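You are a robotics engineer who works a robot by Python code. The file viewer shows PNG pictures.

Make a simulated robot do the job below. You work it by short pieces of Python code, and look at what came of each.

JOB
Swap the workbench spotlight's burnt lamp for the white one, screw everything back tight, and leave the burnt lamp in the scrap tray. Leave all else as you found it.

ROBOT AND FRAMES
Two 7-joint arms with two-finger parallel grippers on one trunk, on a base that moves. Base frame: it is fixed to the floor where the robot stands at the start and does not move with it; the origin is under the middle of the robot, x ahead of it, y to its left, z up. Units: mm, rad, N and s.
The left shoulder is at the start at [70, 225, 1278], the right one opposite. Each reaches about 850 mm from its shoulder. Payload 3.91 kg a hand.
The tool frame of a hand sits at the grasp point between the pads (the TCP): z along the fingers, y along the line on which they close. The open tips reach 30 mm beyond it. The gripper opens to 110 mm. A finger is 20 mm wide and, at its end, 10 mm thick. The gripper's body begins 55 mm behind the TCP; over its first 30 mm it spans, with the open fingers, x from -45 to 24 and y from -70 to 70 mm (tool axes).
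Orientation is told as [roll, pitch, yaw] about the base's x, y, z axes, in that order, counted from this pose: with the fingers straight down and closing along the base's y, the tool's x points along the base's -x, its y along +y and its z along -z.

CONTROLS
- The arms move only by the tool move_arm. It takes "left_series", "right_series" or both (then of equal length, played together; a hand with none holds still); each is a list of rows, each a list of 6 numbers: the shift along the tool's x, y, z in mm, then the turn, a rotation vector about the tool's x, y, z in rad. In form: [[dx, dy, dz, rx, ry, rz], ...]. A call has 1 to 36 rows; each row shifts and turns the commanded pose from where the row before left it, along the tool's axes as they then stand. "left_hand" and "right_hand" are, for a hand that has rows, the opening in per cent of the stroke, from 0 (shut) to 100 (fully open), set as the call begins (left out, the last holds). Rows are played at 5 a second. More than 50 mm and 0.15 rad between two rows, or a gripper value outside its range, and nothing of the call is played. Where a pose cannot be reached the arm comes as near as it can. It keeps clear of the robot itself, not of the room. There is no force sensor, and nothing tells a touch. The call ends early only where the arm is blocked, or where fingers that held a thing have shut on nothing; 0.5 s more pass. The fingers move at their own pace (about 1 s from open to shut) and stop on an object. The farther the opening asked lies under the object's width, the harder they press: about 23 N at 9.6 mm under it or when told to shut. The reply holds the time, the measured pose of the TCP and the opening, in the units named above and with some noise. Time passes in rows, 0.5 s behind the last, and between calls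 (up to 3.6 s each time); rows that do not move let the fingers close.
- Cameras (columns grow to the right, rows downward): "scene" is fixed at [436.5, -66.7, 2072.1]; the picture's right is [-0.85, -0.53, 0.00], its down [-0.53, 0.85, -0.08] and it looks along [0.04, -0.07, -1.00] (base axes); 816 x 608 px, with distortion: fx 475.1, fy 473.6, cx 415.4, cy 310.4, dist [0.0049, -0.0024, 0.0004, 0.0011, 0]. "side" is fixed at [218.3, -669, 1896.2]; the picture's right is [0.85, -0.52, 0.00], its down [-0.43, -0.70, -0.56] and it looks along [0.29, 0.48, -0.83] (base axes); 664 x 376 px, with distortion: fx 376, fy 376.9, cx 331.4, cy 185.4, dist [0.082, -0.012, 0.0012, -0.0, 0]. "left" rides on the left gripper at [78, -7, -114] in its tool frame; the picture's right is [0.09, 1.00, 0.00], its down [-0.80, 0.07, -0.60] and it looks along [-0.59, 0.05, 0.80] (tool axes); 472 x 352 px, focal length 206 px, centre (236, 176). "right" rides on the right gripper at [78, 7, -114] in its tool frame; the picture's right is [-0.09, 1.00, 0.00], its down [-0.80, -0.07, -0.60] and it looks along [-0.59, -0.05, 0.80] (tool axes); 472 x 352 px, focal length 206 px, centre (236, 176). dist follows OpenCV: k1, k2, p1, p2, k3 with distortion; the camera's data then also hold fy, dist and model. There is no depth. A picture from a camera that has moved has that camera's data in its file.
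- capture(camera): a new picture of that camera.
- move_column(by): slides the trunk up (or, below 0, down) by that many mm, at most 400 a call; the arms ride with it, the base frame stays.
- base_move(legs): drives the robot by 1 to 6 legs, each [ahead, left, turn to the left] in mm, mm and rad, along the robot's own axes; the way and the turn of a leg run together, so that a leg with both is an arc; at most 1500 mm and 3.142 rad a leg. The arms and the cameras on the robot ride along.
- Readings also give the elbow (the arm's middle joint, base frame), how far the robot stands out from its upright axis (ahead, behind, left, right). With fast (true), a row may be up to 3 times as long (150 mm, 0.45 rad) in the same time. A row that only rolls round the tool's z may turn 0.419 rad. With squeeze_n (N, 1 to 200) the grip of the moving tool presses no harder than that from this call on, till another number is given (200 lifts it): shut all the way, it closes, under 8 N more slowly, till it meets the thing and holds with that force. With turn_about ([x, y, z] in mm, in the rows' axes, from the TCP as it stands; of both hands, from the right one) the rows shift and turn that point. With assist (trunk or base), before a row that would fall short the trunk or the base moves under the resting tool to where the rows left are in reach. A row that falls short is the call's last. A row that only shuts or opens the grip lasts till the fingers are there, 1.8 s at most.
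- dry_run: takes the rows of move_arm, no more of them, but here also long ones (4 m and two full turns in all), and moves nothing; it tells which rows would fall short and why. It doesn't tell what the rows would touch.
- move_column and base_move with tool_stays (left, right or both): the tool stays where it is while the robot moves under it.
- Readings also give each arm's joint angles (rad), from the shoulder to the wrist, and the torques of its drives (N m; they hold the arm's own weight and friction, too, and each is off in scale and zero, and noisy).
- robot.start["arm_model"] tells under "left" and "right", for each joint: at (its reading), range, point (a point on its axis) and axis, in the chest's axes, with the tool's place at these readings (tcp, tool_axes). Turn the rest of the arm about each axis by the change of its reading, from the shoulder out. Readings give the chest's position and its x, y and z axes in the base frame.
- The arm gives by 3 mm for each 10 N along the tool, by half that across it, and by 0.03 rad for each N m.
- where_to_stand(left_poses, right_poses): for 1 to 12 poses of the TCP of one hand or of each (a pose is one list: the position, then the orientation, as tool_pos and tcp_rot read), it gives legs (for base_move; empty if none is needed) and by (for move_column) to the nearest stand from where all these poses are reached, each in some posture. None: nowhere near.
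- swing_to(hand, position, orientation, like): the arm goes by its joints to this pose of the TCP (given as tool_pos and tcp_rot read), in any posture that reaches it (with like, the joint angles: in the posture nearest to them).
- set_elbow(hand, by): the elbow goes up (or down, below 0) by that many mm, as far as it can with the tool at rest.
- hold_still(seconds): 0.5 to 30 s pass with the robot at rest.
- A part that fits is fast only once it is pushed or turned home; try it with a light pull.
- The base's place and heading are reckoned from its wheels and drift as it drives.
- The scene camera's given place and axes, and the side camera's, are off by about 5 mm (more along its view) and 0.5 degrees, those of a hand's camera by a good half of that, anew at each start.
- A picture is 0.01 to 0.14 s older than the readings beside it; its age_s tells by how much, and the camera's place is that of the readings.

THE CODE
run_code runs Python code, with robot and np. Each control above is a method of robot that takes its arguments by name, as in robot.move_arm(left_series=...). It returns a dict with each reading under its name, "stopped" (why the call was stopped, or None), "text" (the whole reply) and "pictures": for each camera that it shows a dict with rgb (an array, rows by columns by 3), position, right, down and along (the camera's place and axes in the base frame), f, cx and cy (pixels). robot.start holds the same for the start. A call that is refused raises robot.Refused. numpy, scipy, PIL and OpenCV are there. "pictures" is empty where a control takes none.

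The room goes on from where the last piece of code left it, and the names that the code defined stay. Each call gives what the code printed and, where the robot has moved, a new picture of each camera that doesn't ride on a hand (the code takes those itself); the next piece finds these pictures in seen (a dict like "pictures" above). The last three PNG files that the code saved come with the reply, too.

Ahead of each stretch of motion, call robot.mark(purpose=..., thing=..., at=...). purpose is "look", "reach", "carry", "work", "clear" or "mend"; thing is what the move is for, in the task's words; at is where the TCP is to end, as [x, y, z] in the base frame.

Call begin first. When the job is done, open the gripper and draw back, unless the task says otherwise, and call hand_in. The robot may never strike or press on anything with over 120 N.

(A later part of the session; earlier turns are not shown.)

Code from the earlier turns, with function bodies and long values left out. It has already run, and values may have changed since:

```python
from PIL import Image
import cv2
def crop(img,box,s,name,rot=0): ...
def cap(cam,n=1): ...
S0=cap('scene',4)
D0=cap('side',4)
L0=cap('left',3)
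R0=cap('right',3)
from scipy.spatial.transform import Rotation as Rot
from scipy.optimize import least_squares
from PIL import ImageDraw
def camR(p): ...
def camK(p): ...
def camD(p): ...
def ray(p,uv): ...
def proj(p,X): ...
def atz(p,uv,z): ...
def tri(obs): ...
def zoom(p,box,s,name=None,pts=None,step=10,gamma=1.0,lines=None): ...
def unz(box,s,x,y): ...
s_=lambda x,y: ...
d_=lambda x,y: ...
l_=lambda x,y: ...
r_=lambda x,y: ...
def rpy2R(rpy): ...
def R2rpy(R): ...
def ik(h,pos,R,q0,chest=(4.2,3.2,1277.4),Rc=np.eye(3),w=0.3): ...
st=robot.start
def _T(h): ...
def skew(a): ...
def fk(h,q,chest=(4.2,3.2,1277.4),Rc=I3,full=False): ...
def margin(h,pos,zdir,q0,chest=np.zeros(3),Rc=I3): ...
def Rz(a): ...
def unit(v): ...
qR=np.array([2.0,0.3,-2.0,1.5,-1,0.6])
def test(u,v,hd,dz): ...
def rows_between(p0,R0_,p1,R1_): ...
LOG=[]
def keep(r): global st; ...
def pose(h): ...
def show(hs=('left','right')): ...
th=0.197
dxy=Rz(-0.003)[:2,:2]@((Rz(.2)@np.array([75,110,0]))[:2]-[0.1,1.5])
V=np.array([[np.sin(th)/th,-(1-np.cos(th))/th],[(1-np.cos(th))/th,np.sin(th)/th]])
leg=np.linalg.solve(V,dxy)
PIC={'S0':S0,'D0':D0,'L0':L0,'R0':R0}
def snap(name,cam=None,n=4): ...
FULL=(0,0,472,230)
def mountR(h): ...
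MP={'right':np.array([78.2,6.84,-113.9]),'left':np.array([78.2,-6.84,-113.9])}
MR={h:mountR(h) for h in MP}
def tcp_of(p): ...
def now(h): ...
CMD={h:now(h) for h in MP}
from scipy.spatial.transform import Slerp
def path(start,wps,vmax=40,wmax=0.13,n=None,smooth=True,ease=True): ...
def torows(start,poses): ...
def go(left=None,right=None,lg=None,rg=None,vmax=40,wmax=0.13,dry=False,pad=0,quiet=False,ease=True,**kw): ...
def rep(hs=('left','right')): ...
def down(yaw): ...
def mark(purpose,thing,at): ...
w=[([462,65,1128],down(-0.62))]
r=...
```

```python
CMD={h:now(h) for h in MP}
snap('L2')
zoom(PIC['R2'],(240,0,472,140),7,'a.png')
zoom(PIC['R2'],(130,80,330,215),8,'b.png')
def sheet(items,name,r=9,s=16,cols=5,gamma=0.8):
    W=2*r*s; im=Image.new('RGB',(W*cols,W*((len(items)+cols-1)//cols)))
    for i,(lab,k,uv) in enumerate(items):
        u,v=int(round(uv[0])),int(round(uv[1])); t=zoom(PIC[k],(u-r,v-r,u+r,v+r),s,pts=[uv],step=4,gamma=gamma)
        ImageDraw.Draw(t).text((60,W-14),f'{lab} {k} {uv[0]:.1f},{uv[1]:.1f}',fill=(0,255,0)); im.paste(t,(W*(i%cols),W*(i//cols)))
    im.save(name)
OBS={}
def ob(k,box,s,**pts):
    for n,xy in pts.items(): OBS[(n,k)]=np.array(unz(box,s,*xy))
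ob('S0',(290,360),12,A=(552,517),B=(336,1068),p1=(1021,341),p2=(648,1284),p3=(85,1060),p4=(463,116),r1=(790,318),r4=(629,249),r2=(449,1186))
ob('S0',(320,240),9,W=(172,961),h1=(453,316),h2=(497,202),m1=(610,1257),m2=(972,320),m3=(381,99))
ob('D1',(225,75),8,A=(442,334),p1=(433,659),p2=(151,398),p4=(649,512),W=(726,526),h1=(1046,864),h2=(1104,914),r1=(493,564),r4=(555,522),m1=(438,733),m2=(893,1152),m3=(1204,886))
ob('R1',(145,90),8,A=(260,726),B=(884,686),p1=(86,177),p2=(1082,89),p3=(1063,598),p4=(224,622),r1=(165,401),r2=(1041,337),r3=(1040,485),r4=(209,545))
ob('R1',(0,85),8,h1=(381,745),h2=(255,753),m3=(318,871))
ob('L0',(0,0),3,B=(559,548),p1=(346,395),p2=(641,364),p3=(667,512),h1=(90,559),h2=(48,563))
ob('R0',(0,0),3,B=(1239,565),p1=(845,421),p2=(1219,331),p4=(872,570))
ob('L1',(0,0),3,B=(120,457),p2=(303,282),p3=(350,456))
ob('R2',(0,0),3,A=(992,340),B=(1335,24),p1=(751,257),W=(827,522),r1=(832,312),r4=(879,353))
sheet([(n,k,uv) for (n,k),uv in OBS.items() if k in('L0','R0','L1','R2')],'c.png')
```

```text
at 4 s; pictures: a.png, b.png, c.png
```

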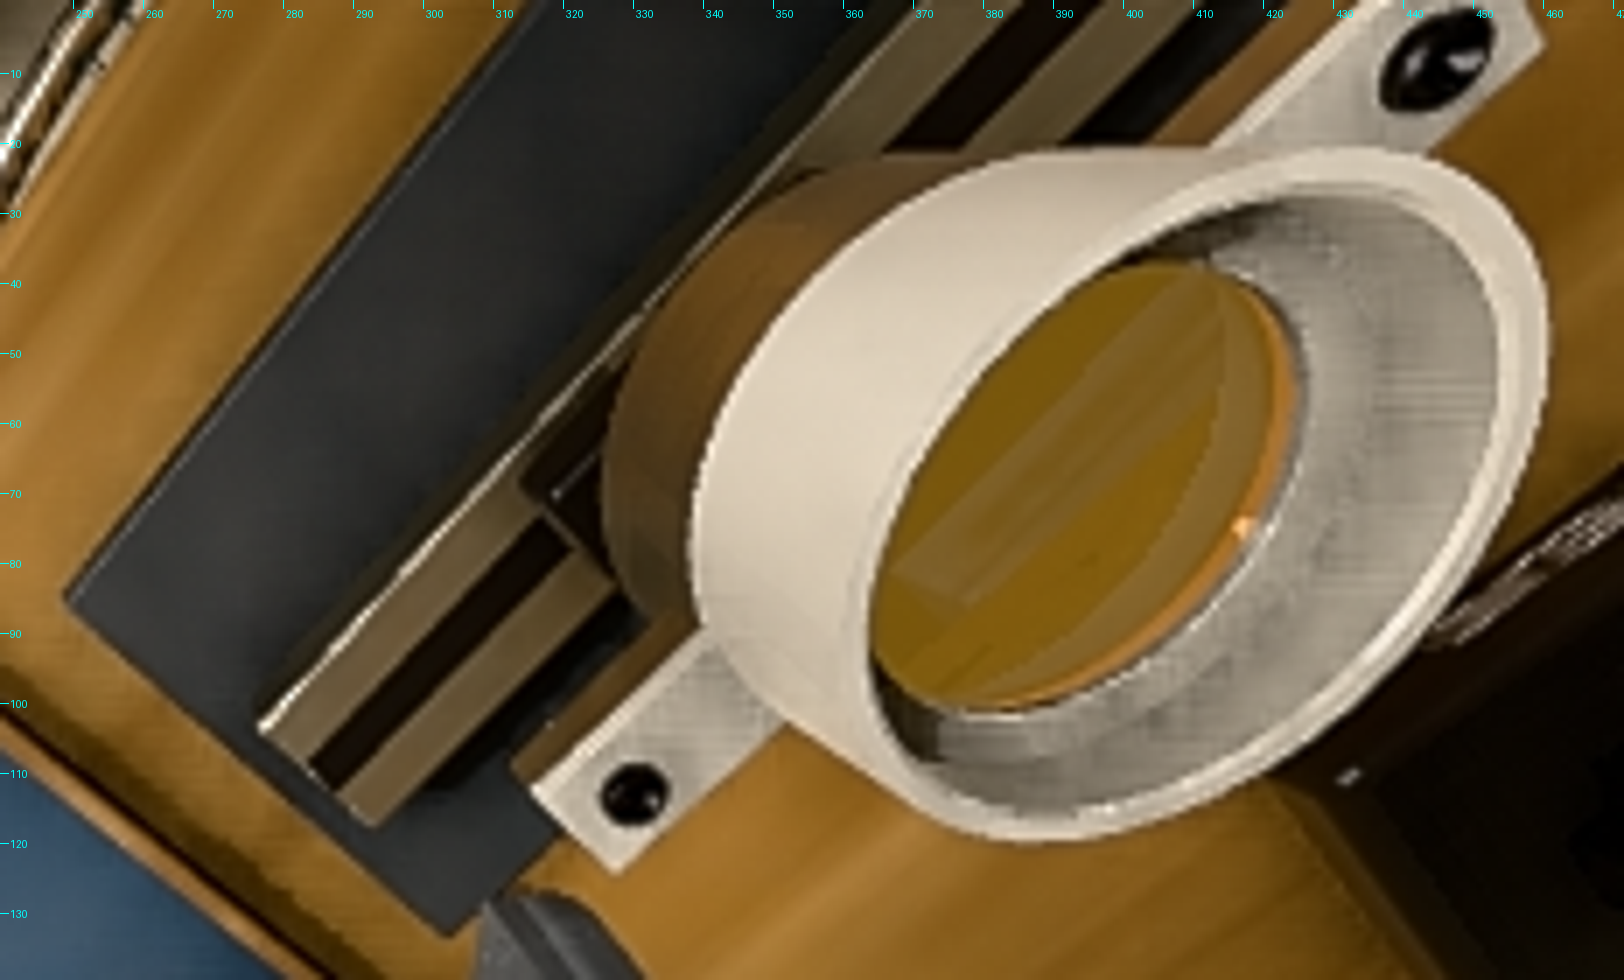

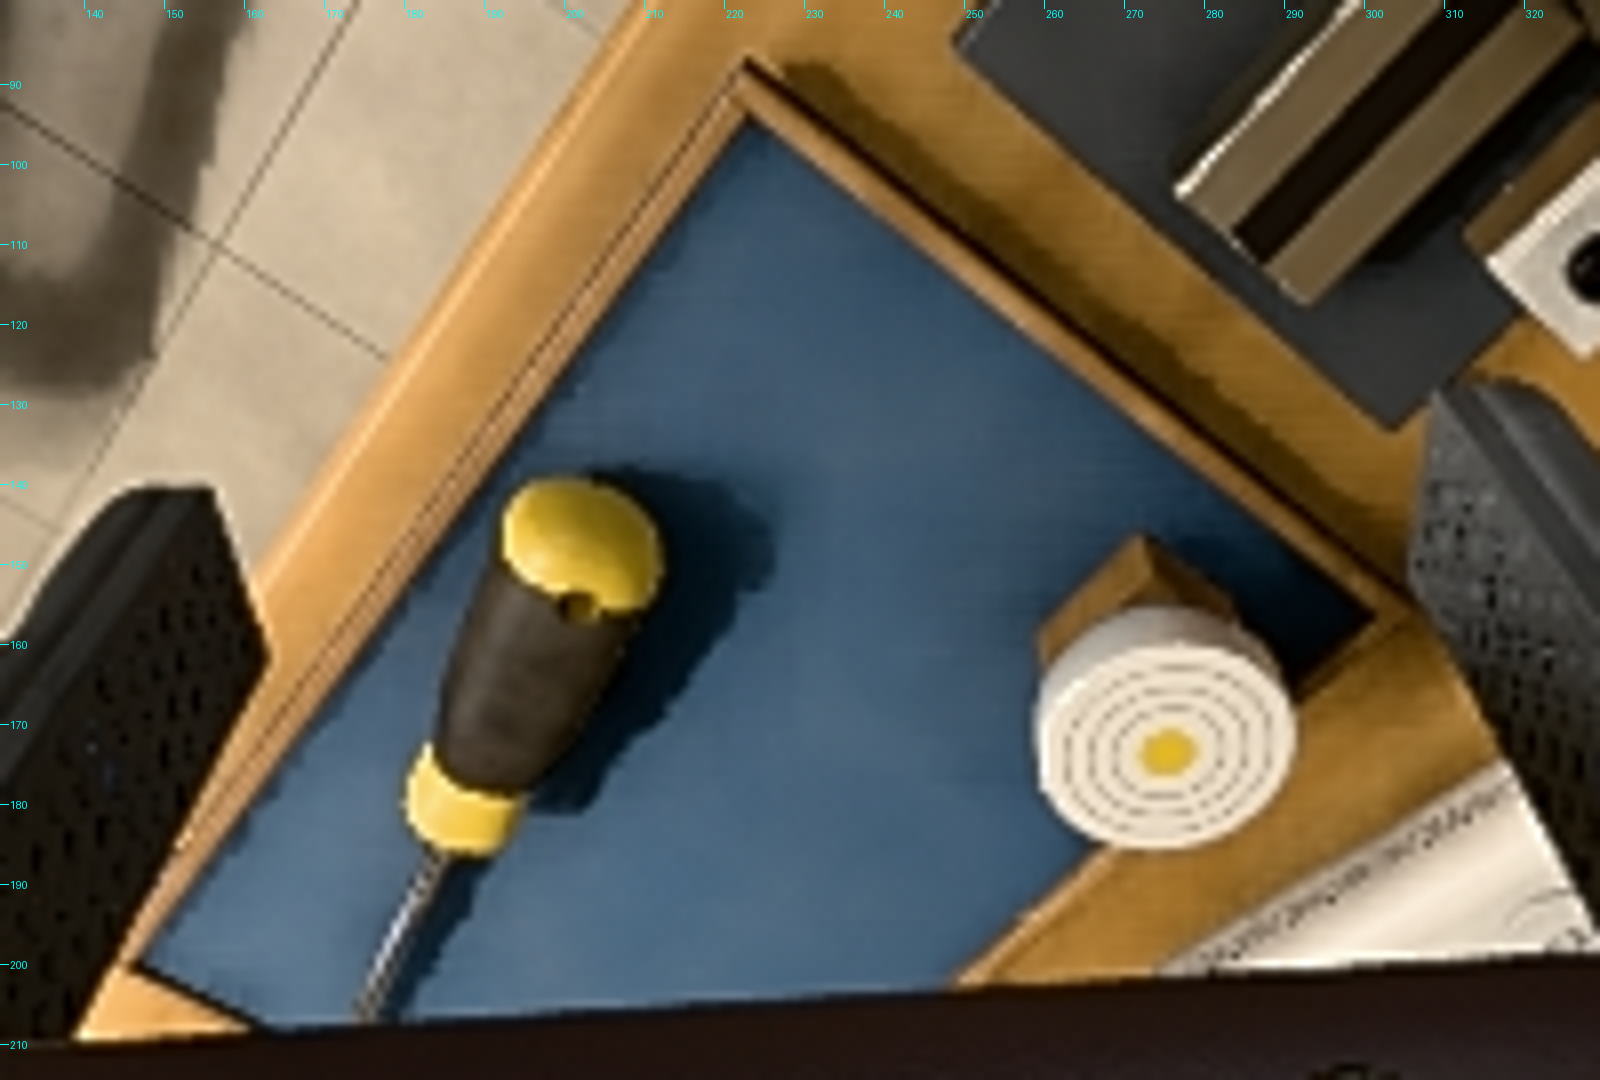

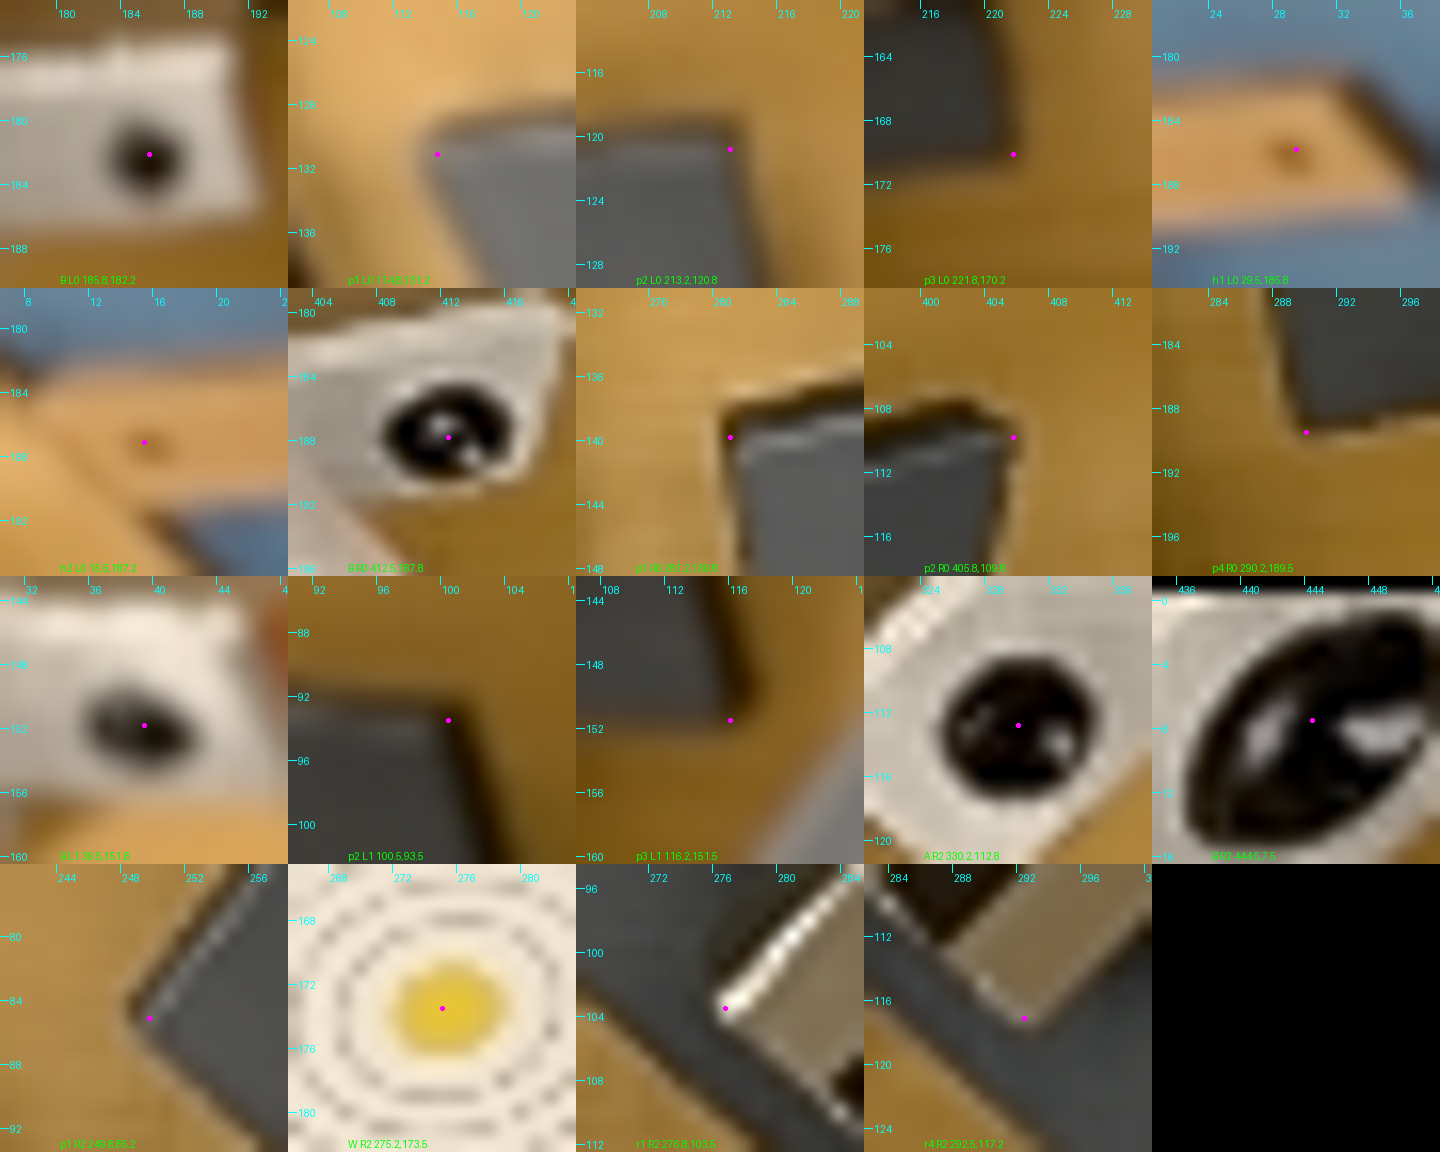

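```python
ob('R2',(240,0),7,p1=(66,601),p4=(446,940),B=(1436,62),e1=(528,790),e4=(618,877),e3=(1548,44))
ob('R1',(145,90),8,e1=(198,669),e4=(224,770),e2=(941,623),e3=(943,720))
ob('R2',(130,80),8,m2=(129,966),W=(1167,752))
OBS[('B','L0')]=np.array([185.6,182.5]);OBS[('h1','L0')]=np.array([29.1,186.2]);OBS[('h2','L0')]=np.array([15.7,187.5]);OBS[('p1','L0')]=np.array([113.9,130.9]);OBS[('p3','L0')]=np.array([221.8,170.7]);OBS[('p2','L0')]=np.array([213.5,120.2])
OBS[('B','R0')]=np.array([412.5,187.5]);OBS[('B','L1')]=np.array([39.3,152.0]);OBS[('p3','L1')]=np.array([116.3,152.2]);OBS[('p4','R0')]=np.array([289.2,189.9])
TOB={} # finger-tip corners: (cam,sx,sy)->uv
for (sx,sy),xy in {(1,-1):(213,488),(-1,-1):(273,660),(1,1):(1435,392),(-1,1):(1405,595)}.items(): TOB[('right',sx,sy)]=np.array(unz((130,80),8,*xy))
for (sx,sy),xy in {(1,-1):(489,394),(-1,-1):(497,464),(1,1):(917,430),(-1,1):(897,491)}.items(): TOB[('left',sx,sy)]=np.array(unz((0,0),3,*xy))
CAL={c:np.zeros(6) for c in ('scene','side','left','right')}; DRIFT=np.zeros(3)
def cal(k,CAL_=None,drift=None):
    p=PIC[k] if isinstance(k,str) else k; c=(CAL_ or CAL)[p['cam']]
    if '_R' not in p: p['_R']=camR(p)
    R=p['_R']; pos=np.array(p['position'])+R.T@c[:3]; R=cv2.Rodrigues(c[3:].copy())[0]@R
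    if isinstance(k,str) and k in('L0','R0'):
        d=DRIFT if drift is None else drift; Q=cv2.Rodrigues(np.array([0,0,d[2]]))[0]; pos=Q@pos+[d[0],d[1],0]; R=R@Q.T
    q=dict(p); q.update(position=pos,right=R[0],down=R[1],along=R[2],cx=p['cx']-.5,cy=p['cy']-.5); q.pop('_R'); return q
def toolcam(h,CAL_=None,rgb=None):
    return cal(dict(cam=h,position=MP[h],right=MR[h][0],down=MR[h][1],along=MR[h][2],f=206.2,cx=236.,cy=176.,rgb=rgb),CAL_)
PTS={}; SIG={'A':.2,'B':.2,'W':.2,'h1':.3,'h2':.3}
LEVEL=[('p1','p2','p3','p4'),('A','B'),('h1','h2'),('r1','r2','r3','r4'),('m1','m2','m3'),('e1','e2','e3','e4')]
def BA(verbose=True):
    global DRIFT,FT
    names=sorted({n for n,k in OBS if sum(1 for a,b in OBS if a==n)>=2}); pics=sorted({k for n,k in OBS}); cams=list(CAL)
    X0=np.array([tri([(cal(k),uv) for (a,k),uv in OBS.items() if a==n])[0] for n in names])
    idx={k:[(names.index(n),uv,SIG.get(n,.5)) for (n,kk),uv in OBS.items() if kk==k and n in names] for k in pics}
    def f(x,det=False):
        C={c:x[6*i:6*i+6]*np.r_[1,1,1,1e-3,1e-3,1e-3] for i,c in enumerate(cams)}; d=x[24:27]*[1,1,1e-3]; ft=x[27:30]; X=x[30:].reshape(-1,3); r=[];D={}
        for k in pics:
            if not idx[k]: continue
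            e=proj(cal(k,C,d),X[[i for i,_,_ in idx[k]]])-np.array([uv for _,uv,_ in idx[k]]); r.append((e/np.array([s for _,_,s in idx[k]])[:,None]).ravel()); D[k]={names[i]:tuple(ee.round(1).tolist()) for (i,_,_),ee in zip(idx[k],e)}
        tc={h:toolcam(h,C) for h in MP}
        for (h,sx,sy),uv in TOB.items():
            e=proj(tc[h],[sx*(10+ft[0]),sy*(55+ft[1]),30+ft[2]])[0]-uv; r.append(e/.4); D[(h,sx,sy)]=e.round(1)
        r+= [x[:12]/np.tile([6,6,10,9,9,9],2),x[12:24]/np.tile([2.5,2.5,4,4,4,4],2),x[24:27]/[4,4,6],ft/[.7,.3,1]]
        for L in LEVEL:
            z=X[[names.index(n) for n in L if n in names],2]; r.append((z-z.mean())/.3)
        return D if det else np.concatenate(r)
    s=least_squares(f,np.r_[np.zeros(30),X0.ravel()],loss='soft_l1',f_scale=2); x=s.x
    for i,c in enumerate(cams): CAL[c]=x[6*i:6*i+6]*np.r_[1,1,1,1e-3,1e-3,1e-3]
    DRIFT=x[24:27]*[1,1,1e-3]; FT=x[27:30]; sd=np.sqrt(np.diag(np.linalg.inv(s.jac.T@s.jac)))
    for i,n in enumerate(names): PTS[n]=x[30+3*i:33+3*i]
    print('cost',s.cost,len(s.fun)-len(x))
    for i,c in enumerate(cams): print(c,x[6*i:6*i+6].round(1),'+-',sd[6*i:6*i+6].round(1))
    print('drift',x[24:27],'ft',FT)
    for i,n in enumerate(names): print(n,PTS[n].round(1),sd[30+3*i:33+3*i].round(1))
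    if verbose:
        for k,v in f(x,True).items(): print(k,v)
BA()
```

```text
cost 41.30420701604973 111
scene [-1.3  2.6  8.2  3.6 10.   6.5] +- [4.2 4.1 3.3 3.7 3.8 2.4]
side [ 0.6  1.9 -4.2  1.6  1.4 -4. ] +- [4.8 5.  5.7 4.2 4.  2.8]
left [ 0.  -0.  -1.9 -3.5 -6.3 -1.2] +- [0.4 0.7 1.1 2.6 1.8 1.4]
right [ 2.4 -1.1  8.   2.3 -0.8  5.9] +- [0.3 0.7 1.1 1.8 1.6 1.3]
drift [ 0.708 -0.454  0.334] ft [-0.138  0.041 -0.381]
A [ 522.7  137.2 1031.2] [0.6 0.3 1.4]
B [ 502.7  239.2 1031.2] [0.6 0.3 1.3]
W [591.4  37.1 973.3] [0.8 0.6 1.7]
e1 [ 514.2  126.3 1028.1] [1.  0.5 1.8]
e3 [ 510.4  250.8 1028.1] [1.  0.8 1.8]
e4 [ 535.   130.  1028.2] [1.1 0.5 1.8]
h1 [ 628.5 -143.8  928.9] [1.1 1.3 1.9]
h2 [ 634.8 -175.9  929. ] [1.1 1.4 1.9]
m1 [457.7  44.5 924.4] [1.1 1.3 2.1]
m2 [ 510.8 -218.4  924.5] [1.  1.6 2.1]
m3 [ 677.8 -183.   924.5] [1.5 1.6 2.1]
p1 [474.   79.8 920.6] [0.6 0.5 1.6]
p2 [435.5 274.4 920.5] [0.7 0.5 1.6]
p3 [551.7 297.1 920.6] [1.1 0.7 1.6]
p4 [589.5 101.1 920.6] [1.  0.7 1.6]
r1 [513.3  97.  939.9] [0.8 0.6 1.9]
r2 [478.1 273.4 939.9] [1.  0.8 2. ]
r4 [546.1 103.5 939.9] [0.9 0.6 1.9]
D1 {'A': (0.0, 0.1), 'p1': (-0.0, -0.1), 'p2': (-0.2, -0.2), 'p4': (0.2, 0.1), 'W': (-0.1, 0.1), 'h1': (-0.1, -0.0), 'h2': (0.2, 0.1), 'r1': (-0.0, -0.3), 'r4': (0.0, -0.3), 'm1': (-0.3, -0.7), 'm2': (-0.1, -0.1), 'm3': (0.3, -0.0)}
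L0 {'B': (0.0, -0.0), 'p1': (-0.4, -0.5), 'p2': (0.1, -0.1), 'p3': (0.5, 0.2), 'h1': (-0.1, 0.1), 'h2': (0.1, 0.0)}
L1 {'B': (0.1, -0.0), 'p2': (-0.3, 0.2), 'p3': (0.2, -0.1)}
R0 {'B': (-0.1, 0.2), 'p1': (0.2, 0.2), 'p2': (0.0, -0.6), 'p4': (-0.2, -0.4)}
R1 {'A': (0.1, 0.1), 'B': (-0.1, 0.2), 'p1': (0.1, -0.4), 'p2': (-0.3, 0.3), 'p3': (-0.7, 0.0), 'p4': (1.1, 3.5), 'r1': (-0.0, 0.2), 'r2': (-0.1, -0.2), 'r4': (-0.1, -0.6), 'h1': (-0.0, -0.1), 'h2': (-0.0, -0.0), 'm3': (-0.1, -0.3), 'e1': (-0.3, -0.1), 'e4': (0.3, -0.3), 'e3': (-0.1, -0.0)}
R2 {'A': (-0.0, 0.0), 'B': (-0.1, -0.2), 'p1': (0.1, 0.1), 'W': (0.1, 0.0), 'r1': (-0.2, -0.4), 'r4': (0.2, 0.4), 'p4': (-0.5, -0.1), 'e1': (0.2, -0.1), 'e4': (-0.1, 0.2), 'e3': (0.0, -0.0), 'm2': (0.1, -0.2)}
S0 {'A': (0.1, 0.1), 'B': (-0.0, -0.0), 'p1': (-0.6, -0.3), 'p2': (-0.4, 0.1), 'p3': (0.2, 0.2), 'p4': (0.5, 0.0), 'r1': (-0.2, -0.4), 'r4': (-0.0, 0.1), 'r2': (-0.3, 0.0), 'W': (0.1, -0.0), 'h1': (-0.1, -0.0), 'h2': (-0.0, 0.1), 'm1': (0.2, -0.3), 'm2': (0.0, -0.3), 'm3': (-0.2, 0.1)}
('right', 1, -1) [ 0.1 -0.4]
('right', -1, -1) [0.3 0.7]
('right', 1, 1) [-0.1  0.3]
('right', -1, 1) [ 0.3 -0.9]
('left', 1, -1) [-0.2  0.3]
('left', -1, -1) [ 0.1 -0.4]
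('left', 1, 1) [ 0.1 -0.2]
('left', -1, 1) [-0.1  0.5]
at 4 s; pictures: none, as the robot has not moved
```

```python
del OBS[('p4','R1')]
from scipy.ndimage import map_coordinates
def basis(d):
    d=unit(d); a=unit(np.cross(d,[0,0,1]) if abs(d[2])<.9 else np.cross(d,[1,0,0])); return a,np.cross(d,a)
def circ(c,d,r,n=48):
    a,b=basis(d); t=np.linspace(0,2*np.pi,n+1); return np.array(c)+r*(np.outer(np.cos(t),a)+np.outer(np.sin(t),b))
tip=tri([(cal('S0'),unz((320,240),9,760,262)),(cal('D1'),unz((225,75),8,990,1043))]); print(tip)
butt=tri([(cal('S0'),unz((320,240),9,648,915)),(cal('R2'),unz((130,80),8,582,545)),(cal('R1'),unz((0,85),8,631,293)),(cal('R0'),unz((140,140),12,938,260))]); print(butt)
fer=tri([(cal('S0'),unz((320,240),9,695,645)),(cal('D1'),unz((225,75),8,763,897)),(cal('R1'),unz((0,85),8,345,384)),(cal('R0'),unz((140,140),12,535,428)),(cal('R2'),unz((130,80),8,467,790))]); print(fer)
d=unit(tip[0]-butt[0]); print(d,np.degrees(np.arctan2(d[1],d[0])),unit(fer[0]-butt[0]),np.linalg.norm(tip[0]-butt[0]),np.linalg.norm(fer[0]-butt[0]))
```

```text
(array([ 566.33 , -200.069,  927.523]), [array([0.1, 0.1]), array([ 0.1, -0. ])])
(array([496.838, -35.635, 938.275]), [array([-0.1,  0.4]), array([0. , 0.6]), array([0.6, 0. ]), array([-0.6, -0.2])])
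(array([ 524.92 , -102.92 ,  935.387]), [array([0. , 0.3]), array([ 0.1, -0. ]), array([ 0.6, -0.2]), array([-0.2, -0. ]), array([-0.2,  0.5])])
[ 0.389 -0.919 -0.06 ] -67.09041984139822 [ 0.385 -0.922 -0.04 ] 178.8381020316627 72.96715102358591
at 4 s; pictures: none, as the robot has not moved
```

```python
yawD=np.radians(-67.2)
w=[([524.2,-101,1005],down(yawD))]
if go(right=w,dry=True):
    mark('reach','screwdriver',[524,-101,955]); r=go(right=w,rg=60)
    zoom(snap('R3'),FULL,3,'a.png',step=20); snap('S3'); snap('D3')
    zoom(PIC['R3'],(150,0,330,215),6,'b.png',pts=proj(cal('R3'),[tip[0],butt[0],fer[0]]))
```

```text
8 rows: every row is in reach
t 6.7 stopped None chest [55.4, 123.6, 1276.1]
right [525.0, -99.8, 1006.3] [0.001, -0.001, -1.17] gap 60.3 q [2.208, 1.082, -2.37, 2.021, -1.248, 0.155, -2.496] tq [13.59, -5.11, 7.98, -1.24, -0.01, 0.21, -0.06]
   right cam-derived [ 523.8  -101.19 1006.29] [ 0.004 -0.002 -1.171] err [-0.4  -0.19  1.29] [ 0.1 -4.   2. ] mrad
at 7 s; pictures: scene, side, a.png, b.png
```

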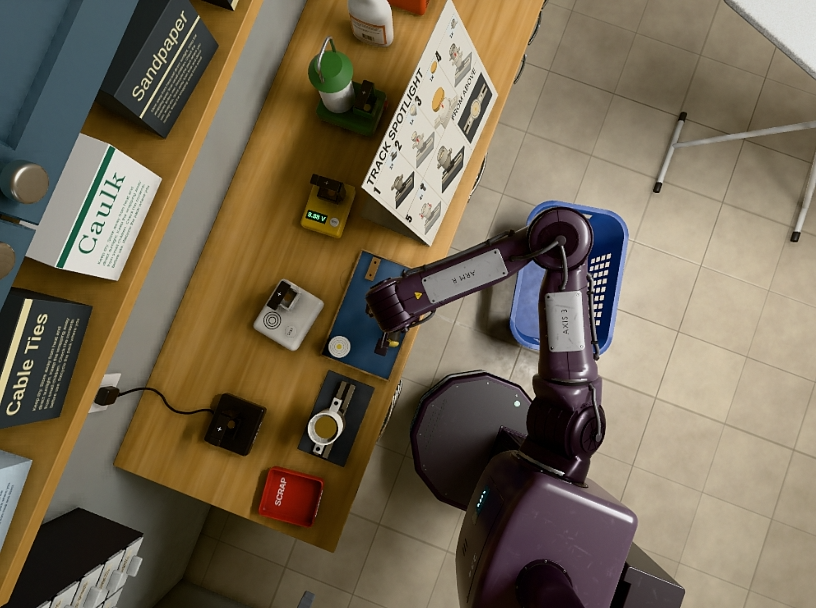

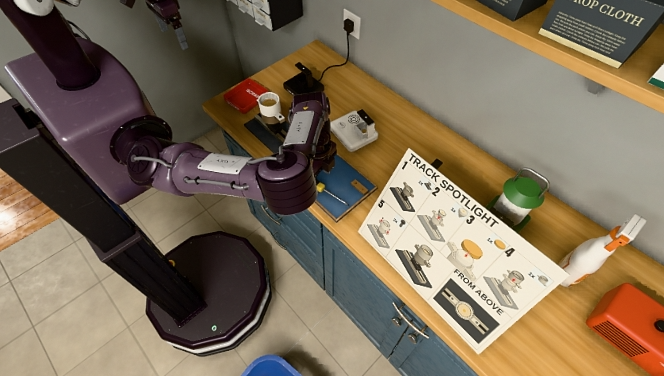

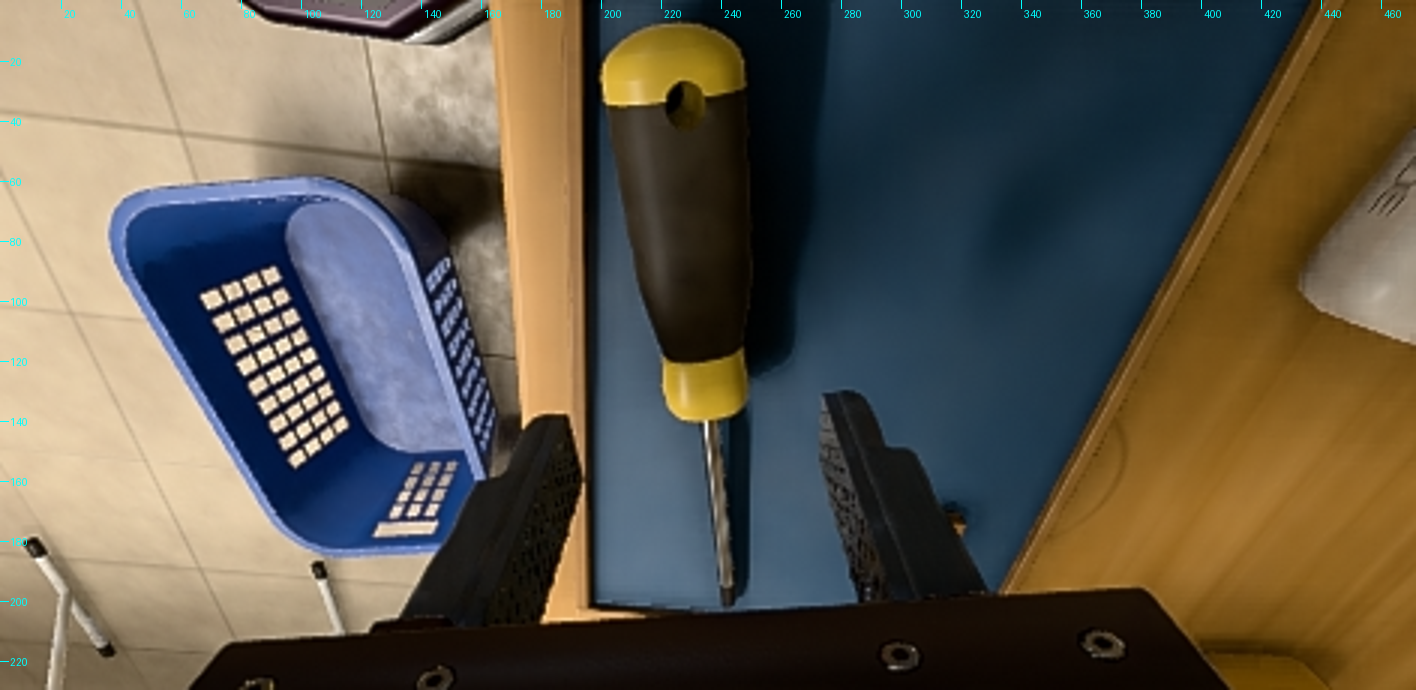

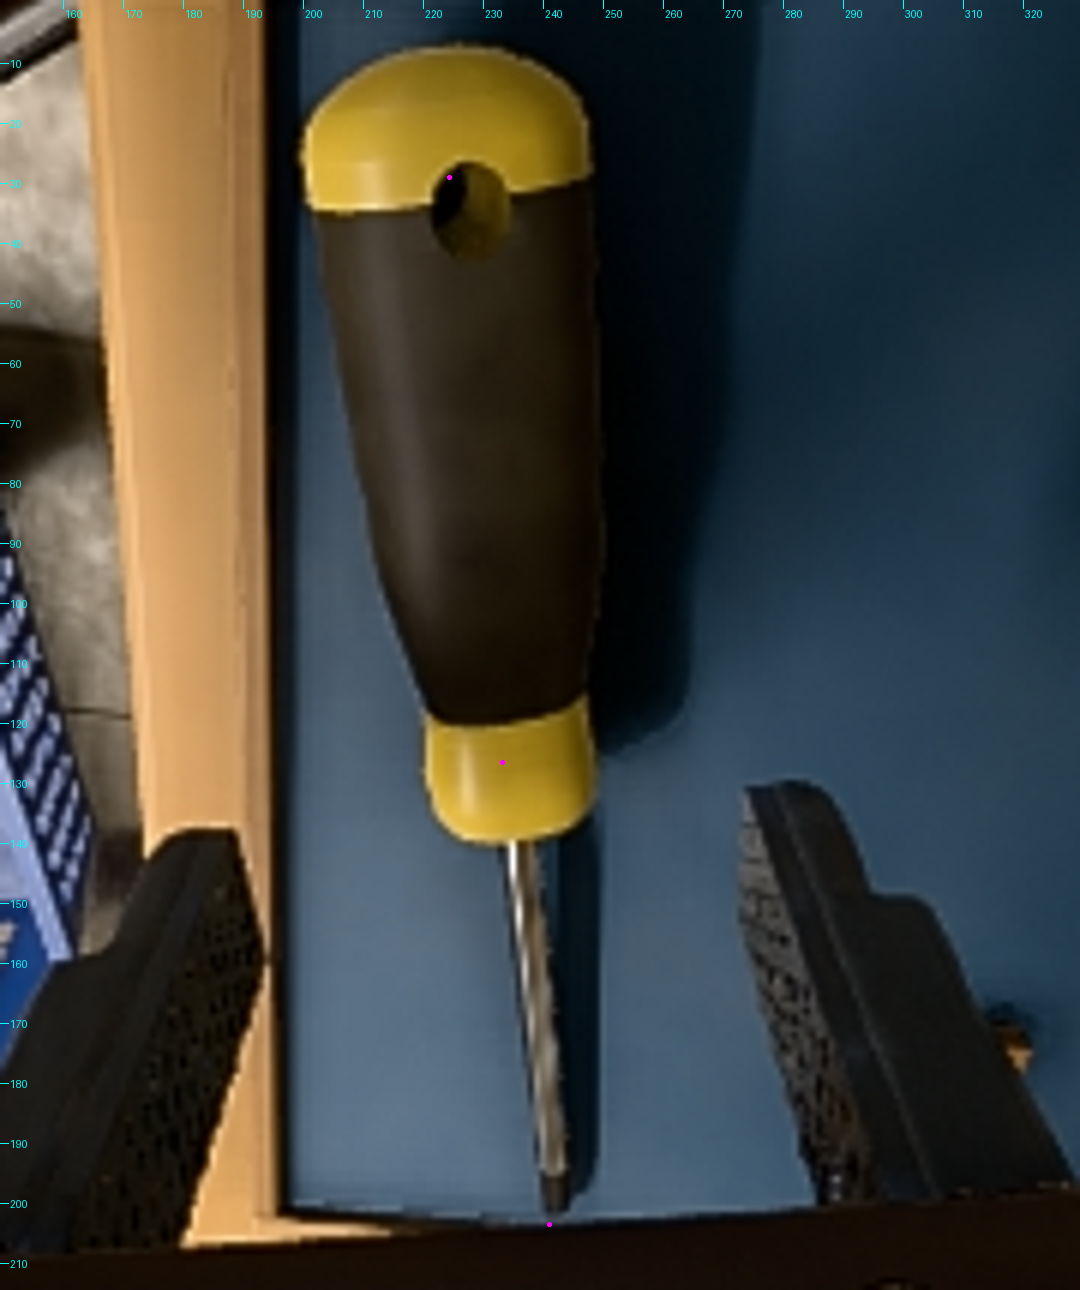

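```python
def samp(img,uv):
    uv=np.atleast_2d(uv); return map_coordinates(img,[uv[:,1],uv[:,0]],order=1,mode='nearest')
def sil(p,c,d,r,side):
    v=np.array(p['position'])-c; v=v-d*(v@d); L=np.linalg.norm(v); v/=L; w=np.cross(d,v)*side
    return c+r*(v*r/L+w*np.sqrt(1-(r/L)**2)),w
c0=butt[0].copy(); d0=unit(tip[0]-butt[0])
ss=np.array([2,8,16,24,32,40,48,56,68,72,76]); r0=np.interp(ss,[0,40,62,72],[16.5,15.5,12,13])
E=[]
for k in ('R0','R1','R2','R3','S0','D1'):
    p=cal(k); im=PIC[k]['rgb'].astype(float); bl=(im[...,2]-im[...,0])/(im[...,2]+im[...,0]+12)
    for i,s in enumerate(ss):
        for side in (1,-1):
            X,w=sil(p,c0+s*d0,d0,r0[i],side); t=np.linspace(-5,5,81); uv=proj(p,X+np.outer(t,w)); v=samp(bl,uv)
            mid=(v[:12].mean()+v[-12:].mean())/2; j=np.where((v[:-1]<mid)&(v[1:]>=mid))[0]
            if len(j)==1 and v[-12:].mean()>0.1: E.append((k,i,side,uv[j[0]]))
RAYS=[ray(cal(k),uv) for k,i,side,uv in E]; a_,b_=basis(d0)
def f(x):
    c=c0+x[0]*a_+x[1]*b_; d=unit(d0+x[2]*a_+x[3]*b_); r=[]
    for (k,i,side,uv),(o,v) in zip(E,RAYS):
        n=unit(np.cross(d,v)); r.append((abs((o-c)@n)-x[4+i])/(np.linalg.norm(o-c)/PIC[k]['f']))
    for k,uv in (('R3',unz((150,0),6,557,1213)),('S0',unz((320,240),9,760,262)),('D1',unz((225,75),8,990,1043)),('R1',unz((0,85),8,50,482)),('R0',unz((140,140),12,128,602)),('R2',unz((130,80),8,367,1015))):
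        o,v=ray(cal(k),uv); r.append(2*(o-c)@unit(np.cross(d,v))/(np.linalg.norm(o-c)/PIC[k]['f']))
    return np.array(r)
s=least_squares(f,np.r_[np.zeros(4),r0],loss='soft_l1',f_scale=.4); x=s.x
cD=c0+x[0]*a_+x[1]*b_; dD=unit(d0+x[2]*a_+x[3]*b_); print(cD,dD,np.degrees(np.arctan2(dD[1],dD[0])),dict(zip(ss.tolist(),x[4:].round(1).tolist())),np.std(s.fun))
def along(p,uv,c,d):
    o,v=ray(p,uv); t=np.linalg.lstsq(np.c_[d,-v],o-c,rcond=None)[0]; return t[0]
print('s tip',along(cal('R3'),unz((150,0),6,557,1215),cD,dD),along(cal('S0'),unz((320,240),9,760,262),cD,dD),'butt',along(cal('R3'),unz((150,0),6,445,45),cD,dD),along(cal('S0'),unz((320,240),9,643,965),cD,dD),'collar',[along(cal('S0'),unz((320,240),9,*xy),cD,dD) for xy in ((688,686),(702,603))])
zoom(PIC['R3'],(225,175,260,210),24,'a.png',gamma=.7,step=5)
zoom(PIC['R3'],(400,20,472,130),10,'b.png',gamma=.7)
```

```text
[497.46  -35.424 939.068] [ 0.393 -0.916 -0.083] -66.7729154418413 {2: 17.8, 8: 16.8, 16: 16.6, 24: 16.4, 32: 16.3, 40: 16.0, 48: 14.9, 56: 13.3, 68: 13.1, 72: 13.7, 76: 13.6} 0.4541669526405123
s tip 179.79596664132688 179.9202959566925 butt -11.825849951525482 -12.20428038817723 collar [np.float64(62.783184157684474), np.float64(85.41893865464628)]
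at 7 s; pictures: a.png, b.png
```

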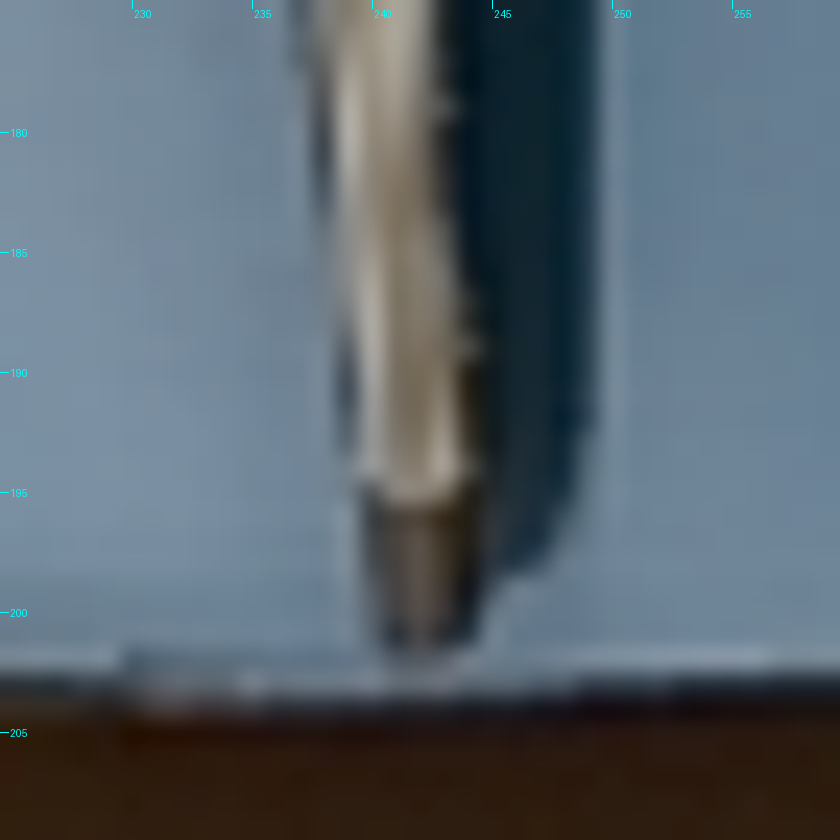

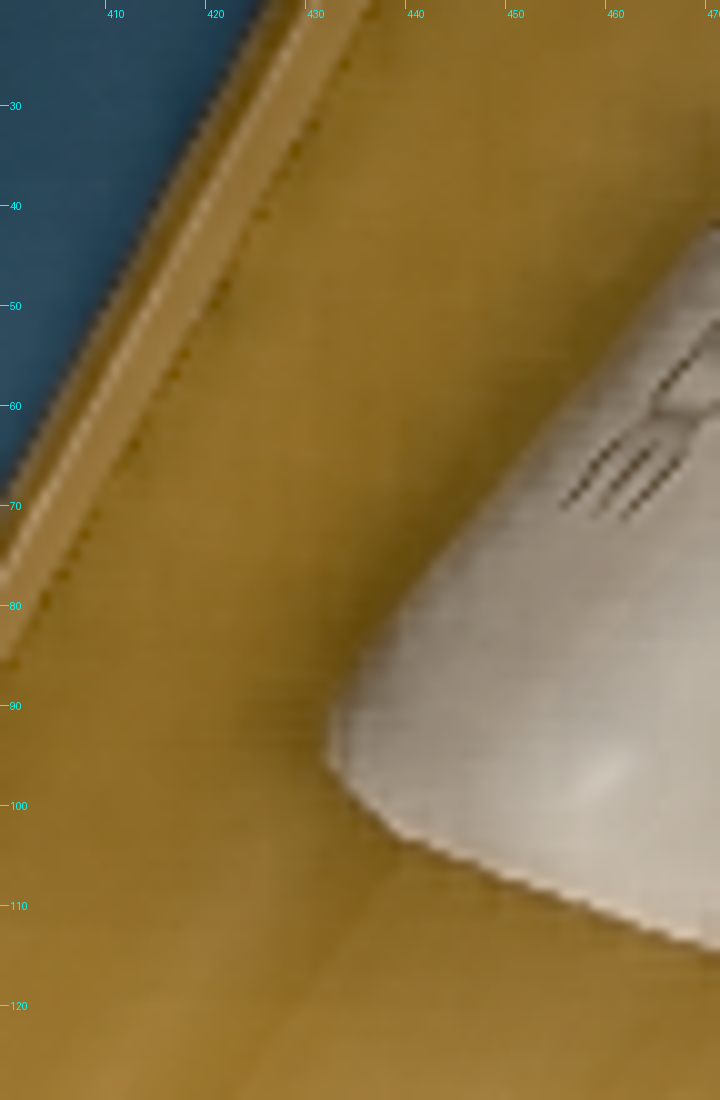

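```python
g=cD+72*dD; yawD=np.arctan2(dD[1],dD[0]); G=np.array([g[0],g[1],952.5])
mark('reach','screwdriver',G)
go(right=[(G,down(yawD))],rg=46,vmax=25)
def grip(h,gap,**kw):
    r=keep(robot.move_arm(**{h+'_series':[[0]*6],h+'_hand':float(gap/1.1)},**kw))
    if r['stopped']: print('STOPPED',r['text'])
    rep([h]); return r
snap('R4')
grip('right',0)
PICKD=now('right'); PICKD_CMD=CMD['right']
zoom(snap('R5'),FULL,3,'a.png',step=20); snap('S5'); snap('D5')
zoom(PIC['R4'],FULL,3,'b.png',step=20)
```

```text
t 8.2 stopped None chest [56.5, 122.6, 1277.7]
right [525.9, -100.9, 953.2] [0.002, -0.002, -1.162] gap 46.7 q [1.965, 1.091, -2.265, 1.958, -1.189, 0.037, -2.541] tq [12.79, -2.52, 7.09, -0.04, 0.08, 0.35, 0.01]
   right cam-derived [ 525.85 -100.26  952.59] [ 0.001 -0.001 -1.162] err [0.09 1.1  0.09] [-0.7 -1.4  3.1] mrad
t 9.2 stopped None chest [56.5, 122.7, 1277.6]
right [526.1, -100.8, 953.4] [0.001, 0.0, -1.162] gap 26.3 q [1.965, 1.091, -2.265, 1.957, -1.189, 0.04, -2.545] tq [12.27, -2.17, 7.07, -1.09, 0.17, -0.07, -0.04]
   right cam-derived [ 526.09 -100.14  952.71] [ 0.     0.001 -1.162] err [0.34 1.22 0.21] [1.1 0.2 3.6] mrad
at 9 s; pictures: scene, side, a.png, b.png
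```

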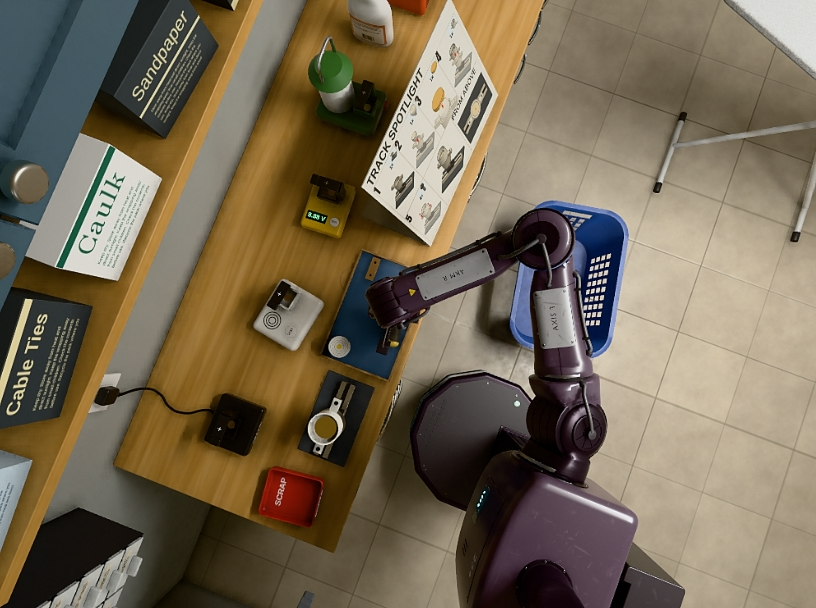

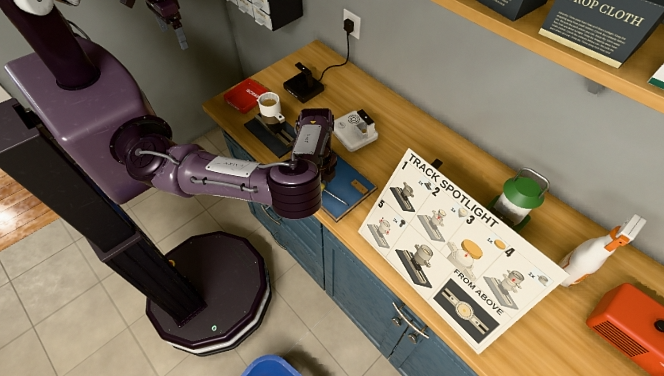

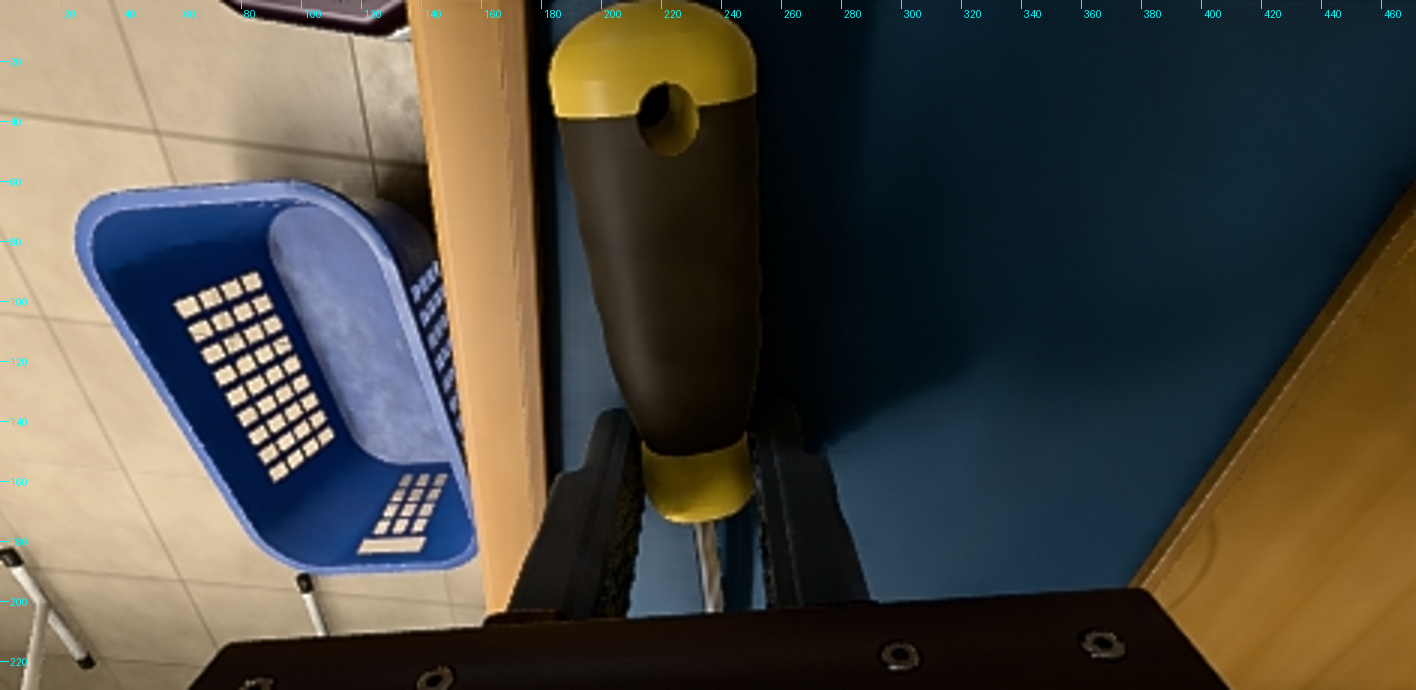

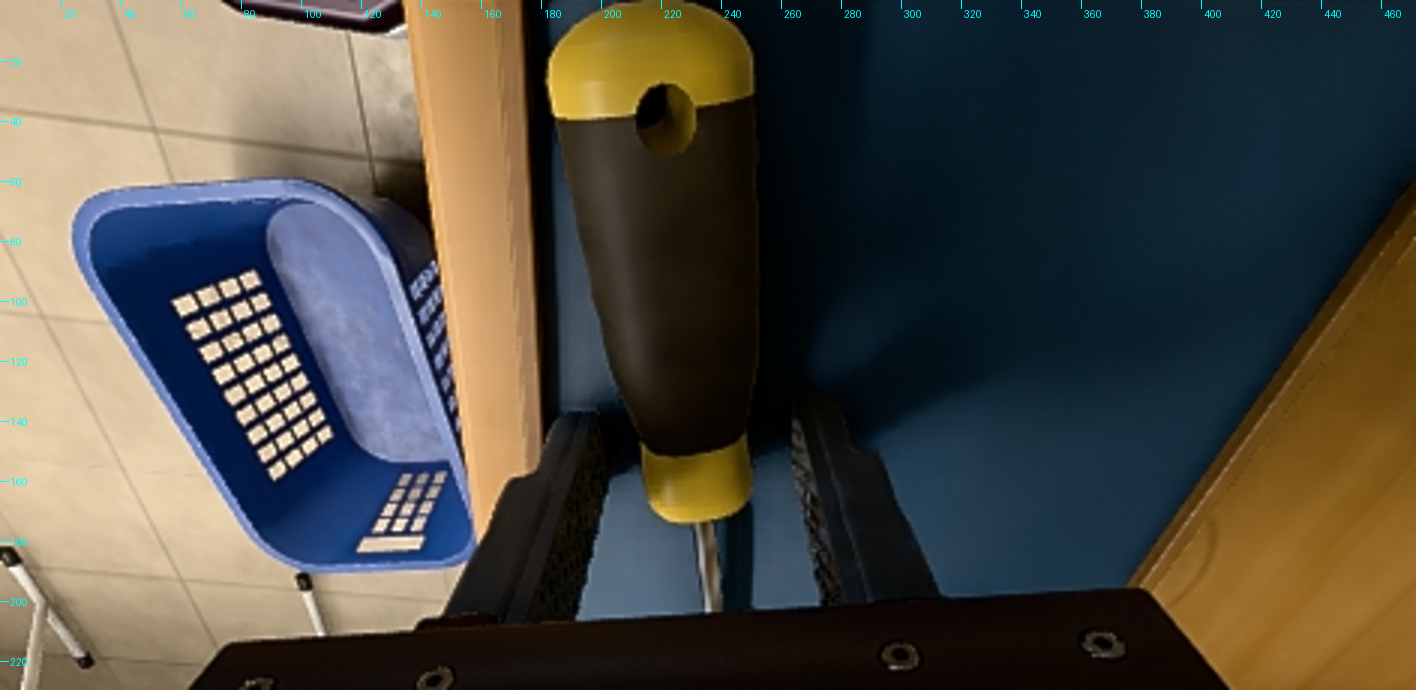

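```python
pR,RR=PICKD
cDr=RR.T@(cD-pR); dDr=RR.T@dD; print('driver in right tool',cDr,dDr)
def chest(): return np.array(st['chest position']),np.array(st['chest axes']).T
C,RC=chest()
def Ry(a): return Rot.from_euler('y',a).as_matrix()
def Rx(a): return Rot.from_euler('x',a).as_matrix()
def left_for(pR,RR,s,sg):
    z=RR@dDr; x=sg*RR[:,1]; x=unit(x-z*(x@z)); return pR+RR@(cDr+s*dDr),np.c_[x,np.cross(z,x),z]
for P_,az,el in [((495,45,1120),-55,42),((505,30,1115),-60,40),((505,30,1115),-55,45),((510,10,1100),-60,35)]:
    RH=down(np.radians(az))@Ry(np.radians(el)); P_=np.array(P_,float)
    m,q=margin('right',P_,RH[:,2],qR,C,RC); q7,e=ik('right',P_,RH,np.r_[q,-2],C,RC,w=.05)
    print(P_,az,el,'d',RH@dDr,'R',round(m,2),q7,round(e,2))
    for sg in (1,-1):
        for s_l in (10,-60):
            pl,Rl=left_for(P_,RH,s_l,sg); m,q=margin('left',pl,Rl[:,2],np.array([1.8,.4,-1.5,2,-1,0]),C,RC)
            bb=min([(Rot.from_matrix(fk('left',np.r_[q,a],C,RC)[1].T@Rl).magnitude(),a) for a in np.linspace(-3.14,3.14,200)])
            print('    L',sg,s_l,round(m,2),q,round(bb[1],2),'x',Rl[:,0])
```

```text
driver in right tool [70.753 -0.539 13.722] [-0.997 -0.004  0.082]
[ 495.   45. 1120.] -55 42 d [ 0.391 -0.564 -0.728] R 0.46 [ 2.225  0.996 -2.237  1.904 -0.913  0.926 -2.457] 0.0
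    L 1 10 0.41 [ 1.633  0.451 -1.383  2.106 -1.058 -0.203] 0.46 x [ 0.821  0.572 -0.003]
    L 1 -60 0.28 [ 1.685  0.582 -1.217  2.231 -1.183 -0.053] 0.55 x [ 0.821  0.572 -0.003]
    L -1 10 0.41 [ 1.633  0.451 -1.383  2.106 -1.058 -0.203] -2.67 x [-0.821 -0.572  0.003]
    L -1 -60 0.28 [ 1.685  0.582 -1.217  2.231 -1.183 -0.053] -2.57 x [-0.821 -0.572  0.003]
[ 505.   30. 1115.] -60 40 d [ 0.352 -0.618 -0.703] R 0.44 [ 2.233  1.047 -2.238  1.911 -0.948  0.865 -2.434] 0.0
    L 1 10 0.48 [ 1.569  0.444 -1.379  2.038 -0.991 -0.176] 0.3 x [ 0.867  0.498 -0.003]
    L 1 -60 0.35 [ 1.605  0.583 -1.218  2.166 -1.119 -0.048] 0.39 x [ 0.867  0.498 -0.003]
    L -1 10 0.48 [ 1.569  0.444 -1.379  2.038 -0.991 -0.176] -2.82 x [-0.867 -0.498  0.003]
    L -1 -60 0.35 [ 1.605  0.583 -1.218  2.166 -1.119 -0.048] -2.76 x [-0.867 -0.498  0.003]
[ 505.   30. 1115.] -55 45 d [ 0.368 -0.532 -0.763] R 0.44 [ 2.234  1.003 -2.306  1.85  -0.886  0.992 -2.517] 0.0
    L 1 10 0.49 [ 1.798  0.367 -1.533  2.02  -0.973 -0.114] 0.55 x [ 0.82   0.572 -0.003]
    L 1 -60 0.37 [ 1.86   0.504 -1.388  2.139 -1.091  0.017] 0.62 x [ 0.82   0.572 -0.003]
    L -1 10 0.49 [ 1.798  0.367 -1.533  2.02  -0.973 -0.114] -2.6 x [-0.82  -0.572  0.003]
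    L -1 -60 0.37 [ 1.86   0.504 -1.388  2.139 -1.091  0.017] -2.54 x [-0.82  -0.572  0.003]
[ 510.   10. 1100.] -60 35 d [ 0.382 -0.668 -0.639] R 0.39 [ 2.316  1.021 -2.361  1.917 -0.95   0.822 -2.474] 0.0
    L 1 10 0.49 [ 1.326  0.412 -1.264  2.024 -0.977 -0.336] 0.14 x [ 0.867  0.498 -0.002]
    L 1 -60 0.33 [ 1.333  0.543 -1.085  2.184 -1.136 -0.233] 0.24 x [ 0.867  0.498 -0.002]
    L -1 10 0.49 [ 1.326  0.412 -1.264  2.024 -0.977 -0.336] -3.01 x [-0.867 -0.498  0.002]
    L -1 -60 0.33 [ 1.333  0.543 -1.085  2.184 -1.136 -0.233] -2.89 x [-0.867 -0.498  0.002]
at 9 s; pictures: none, as the robot has not moved
```

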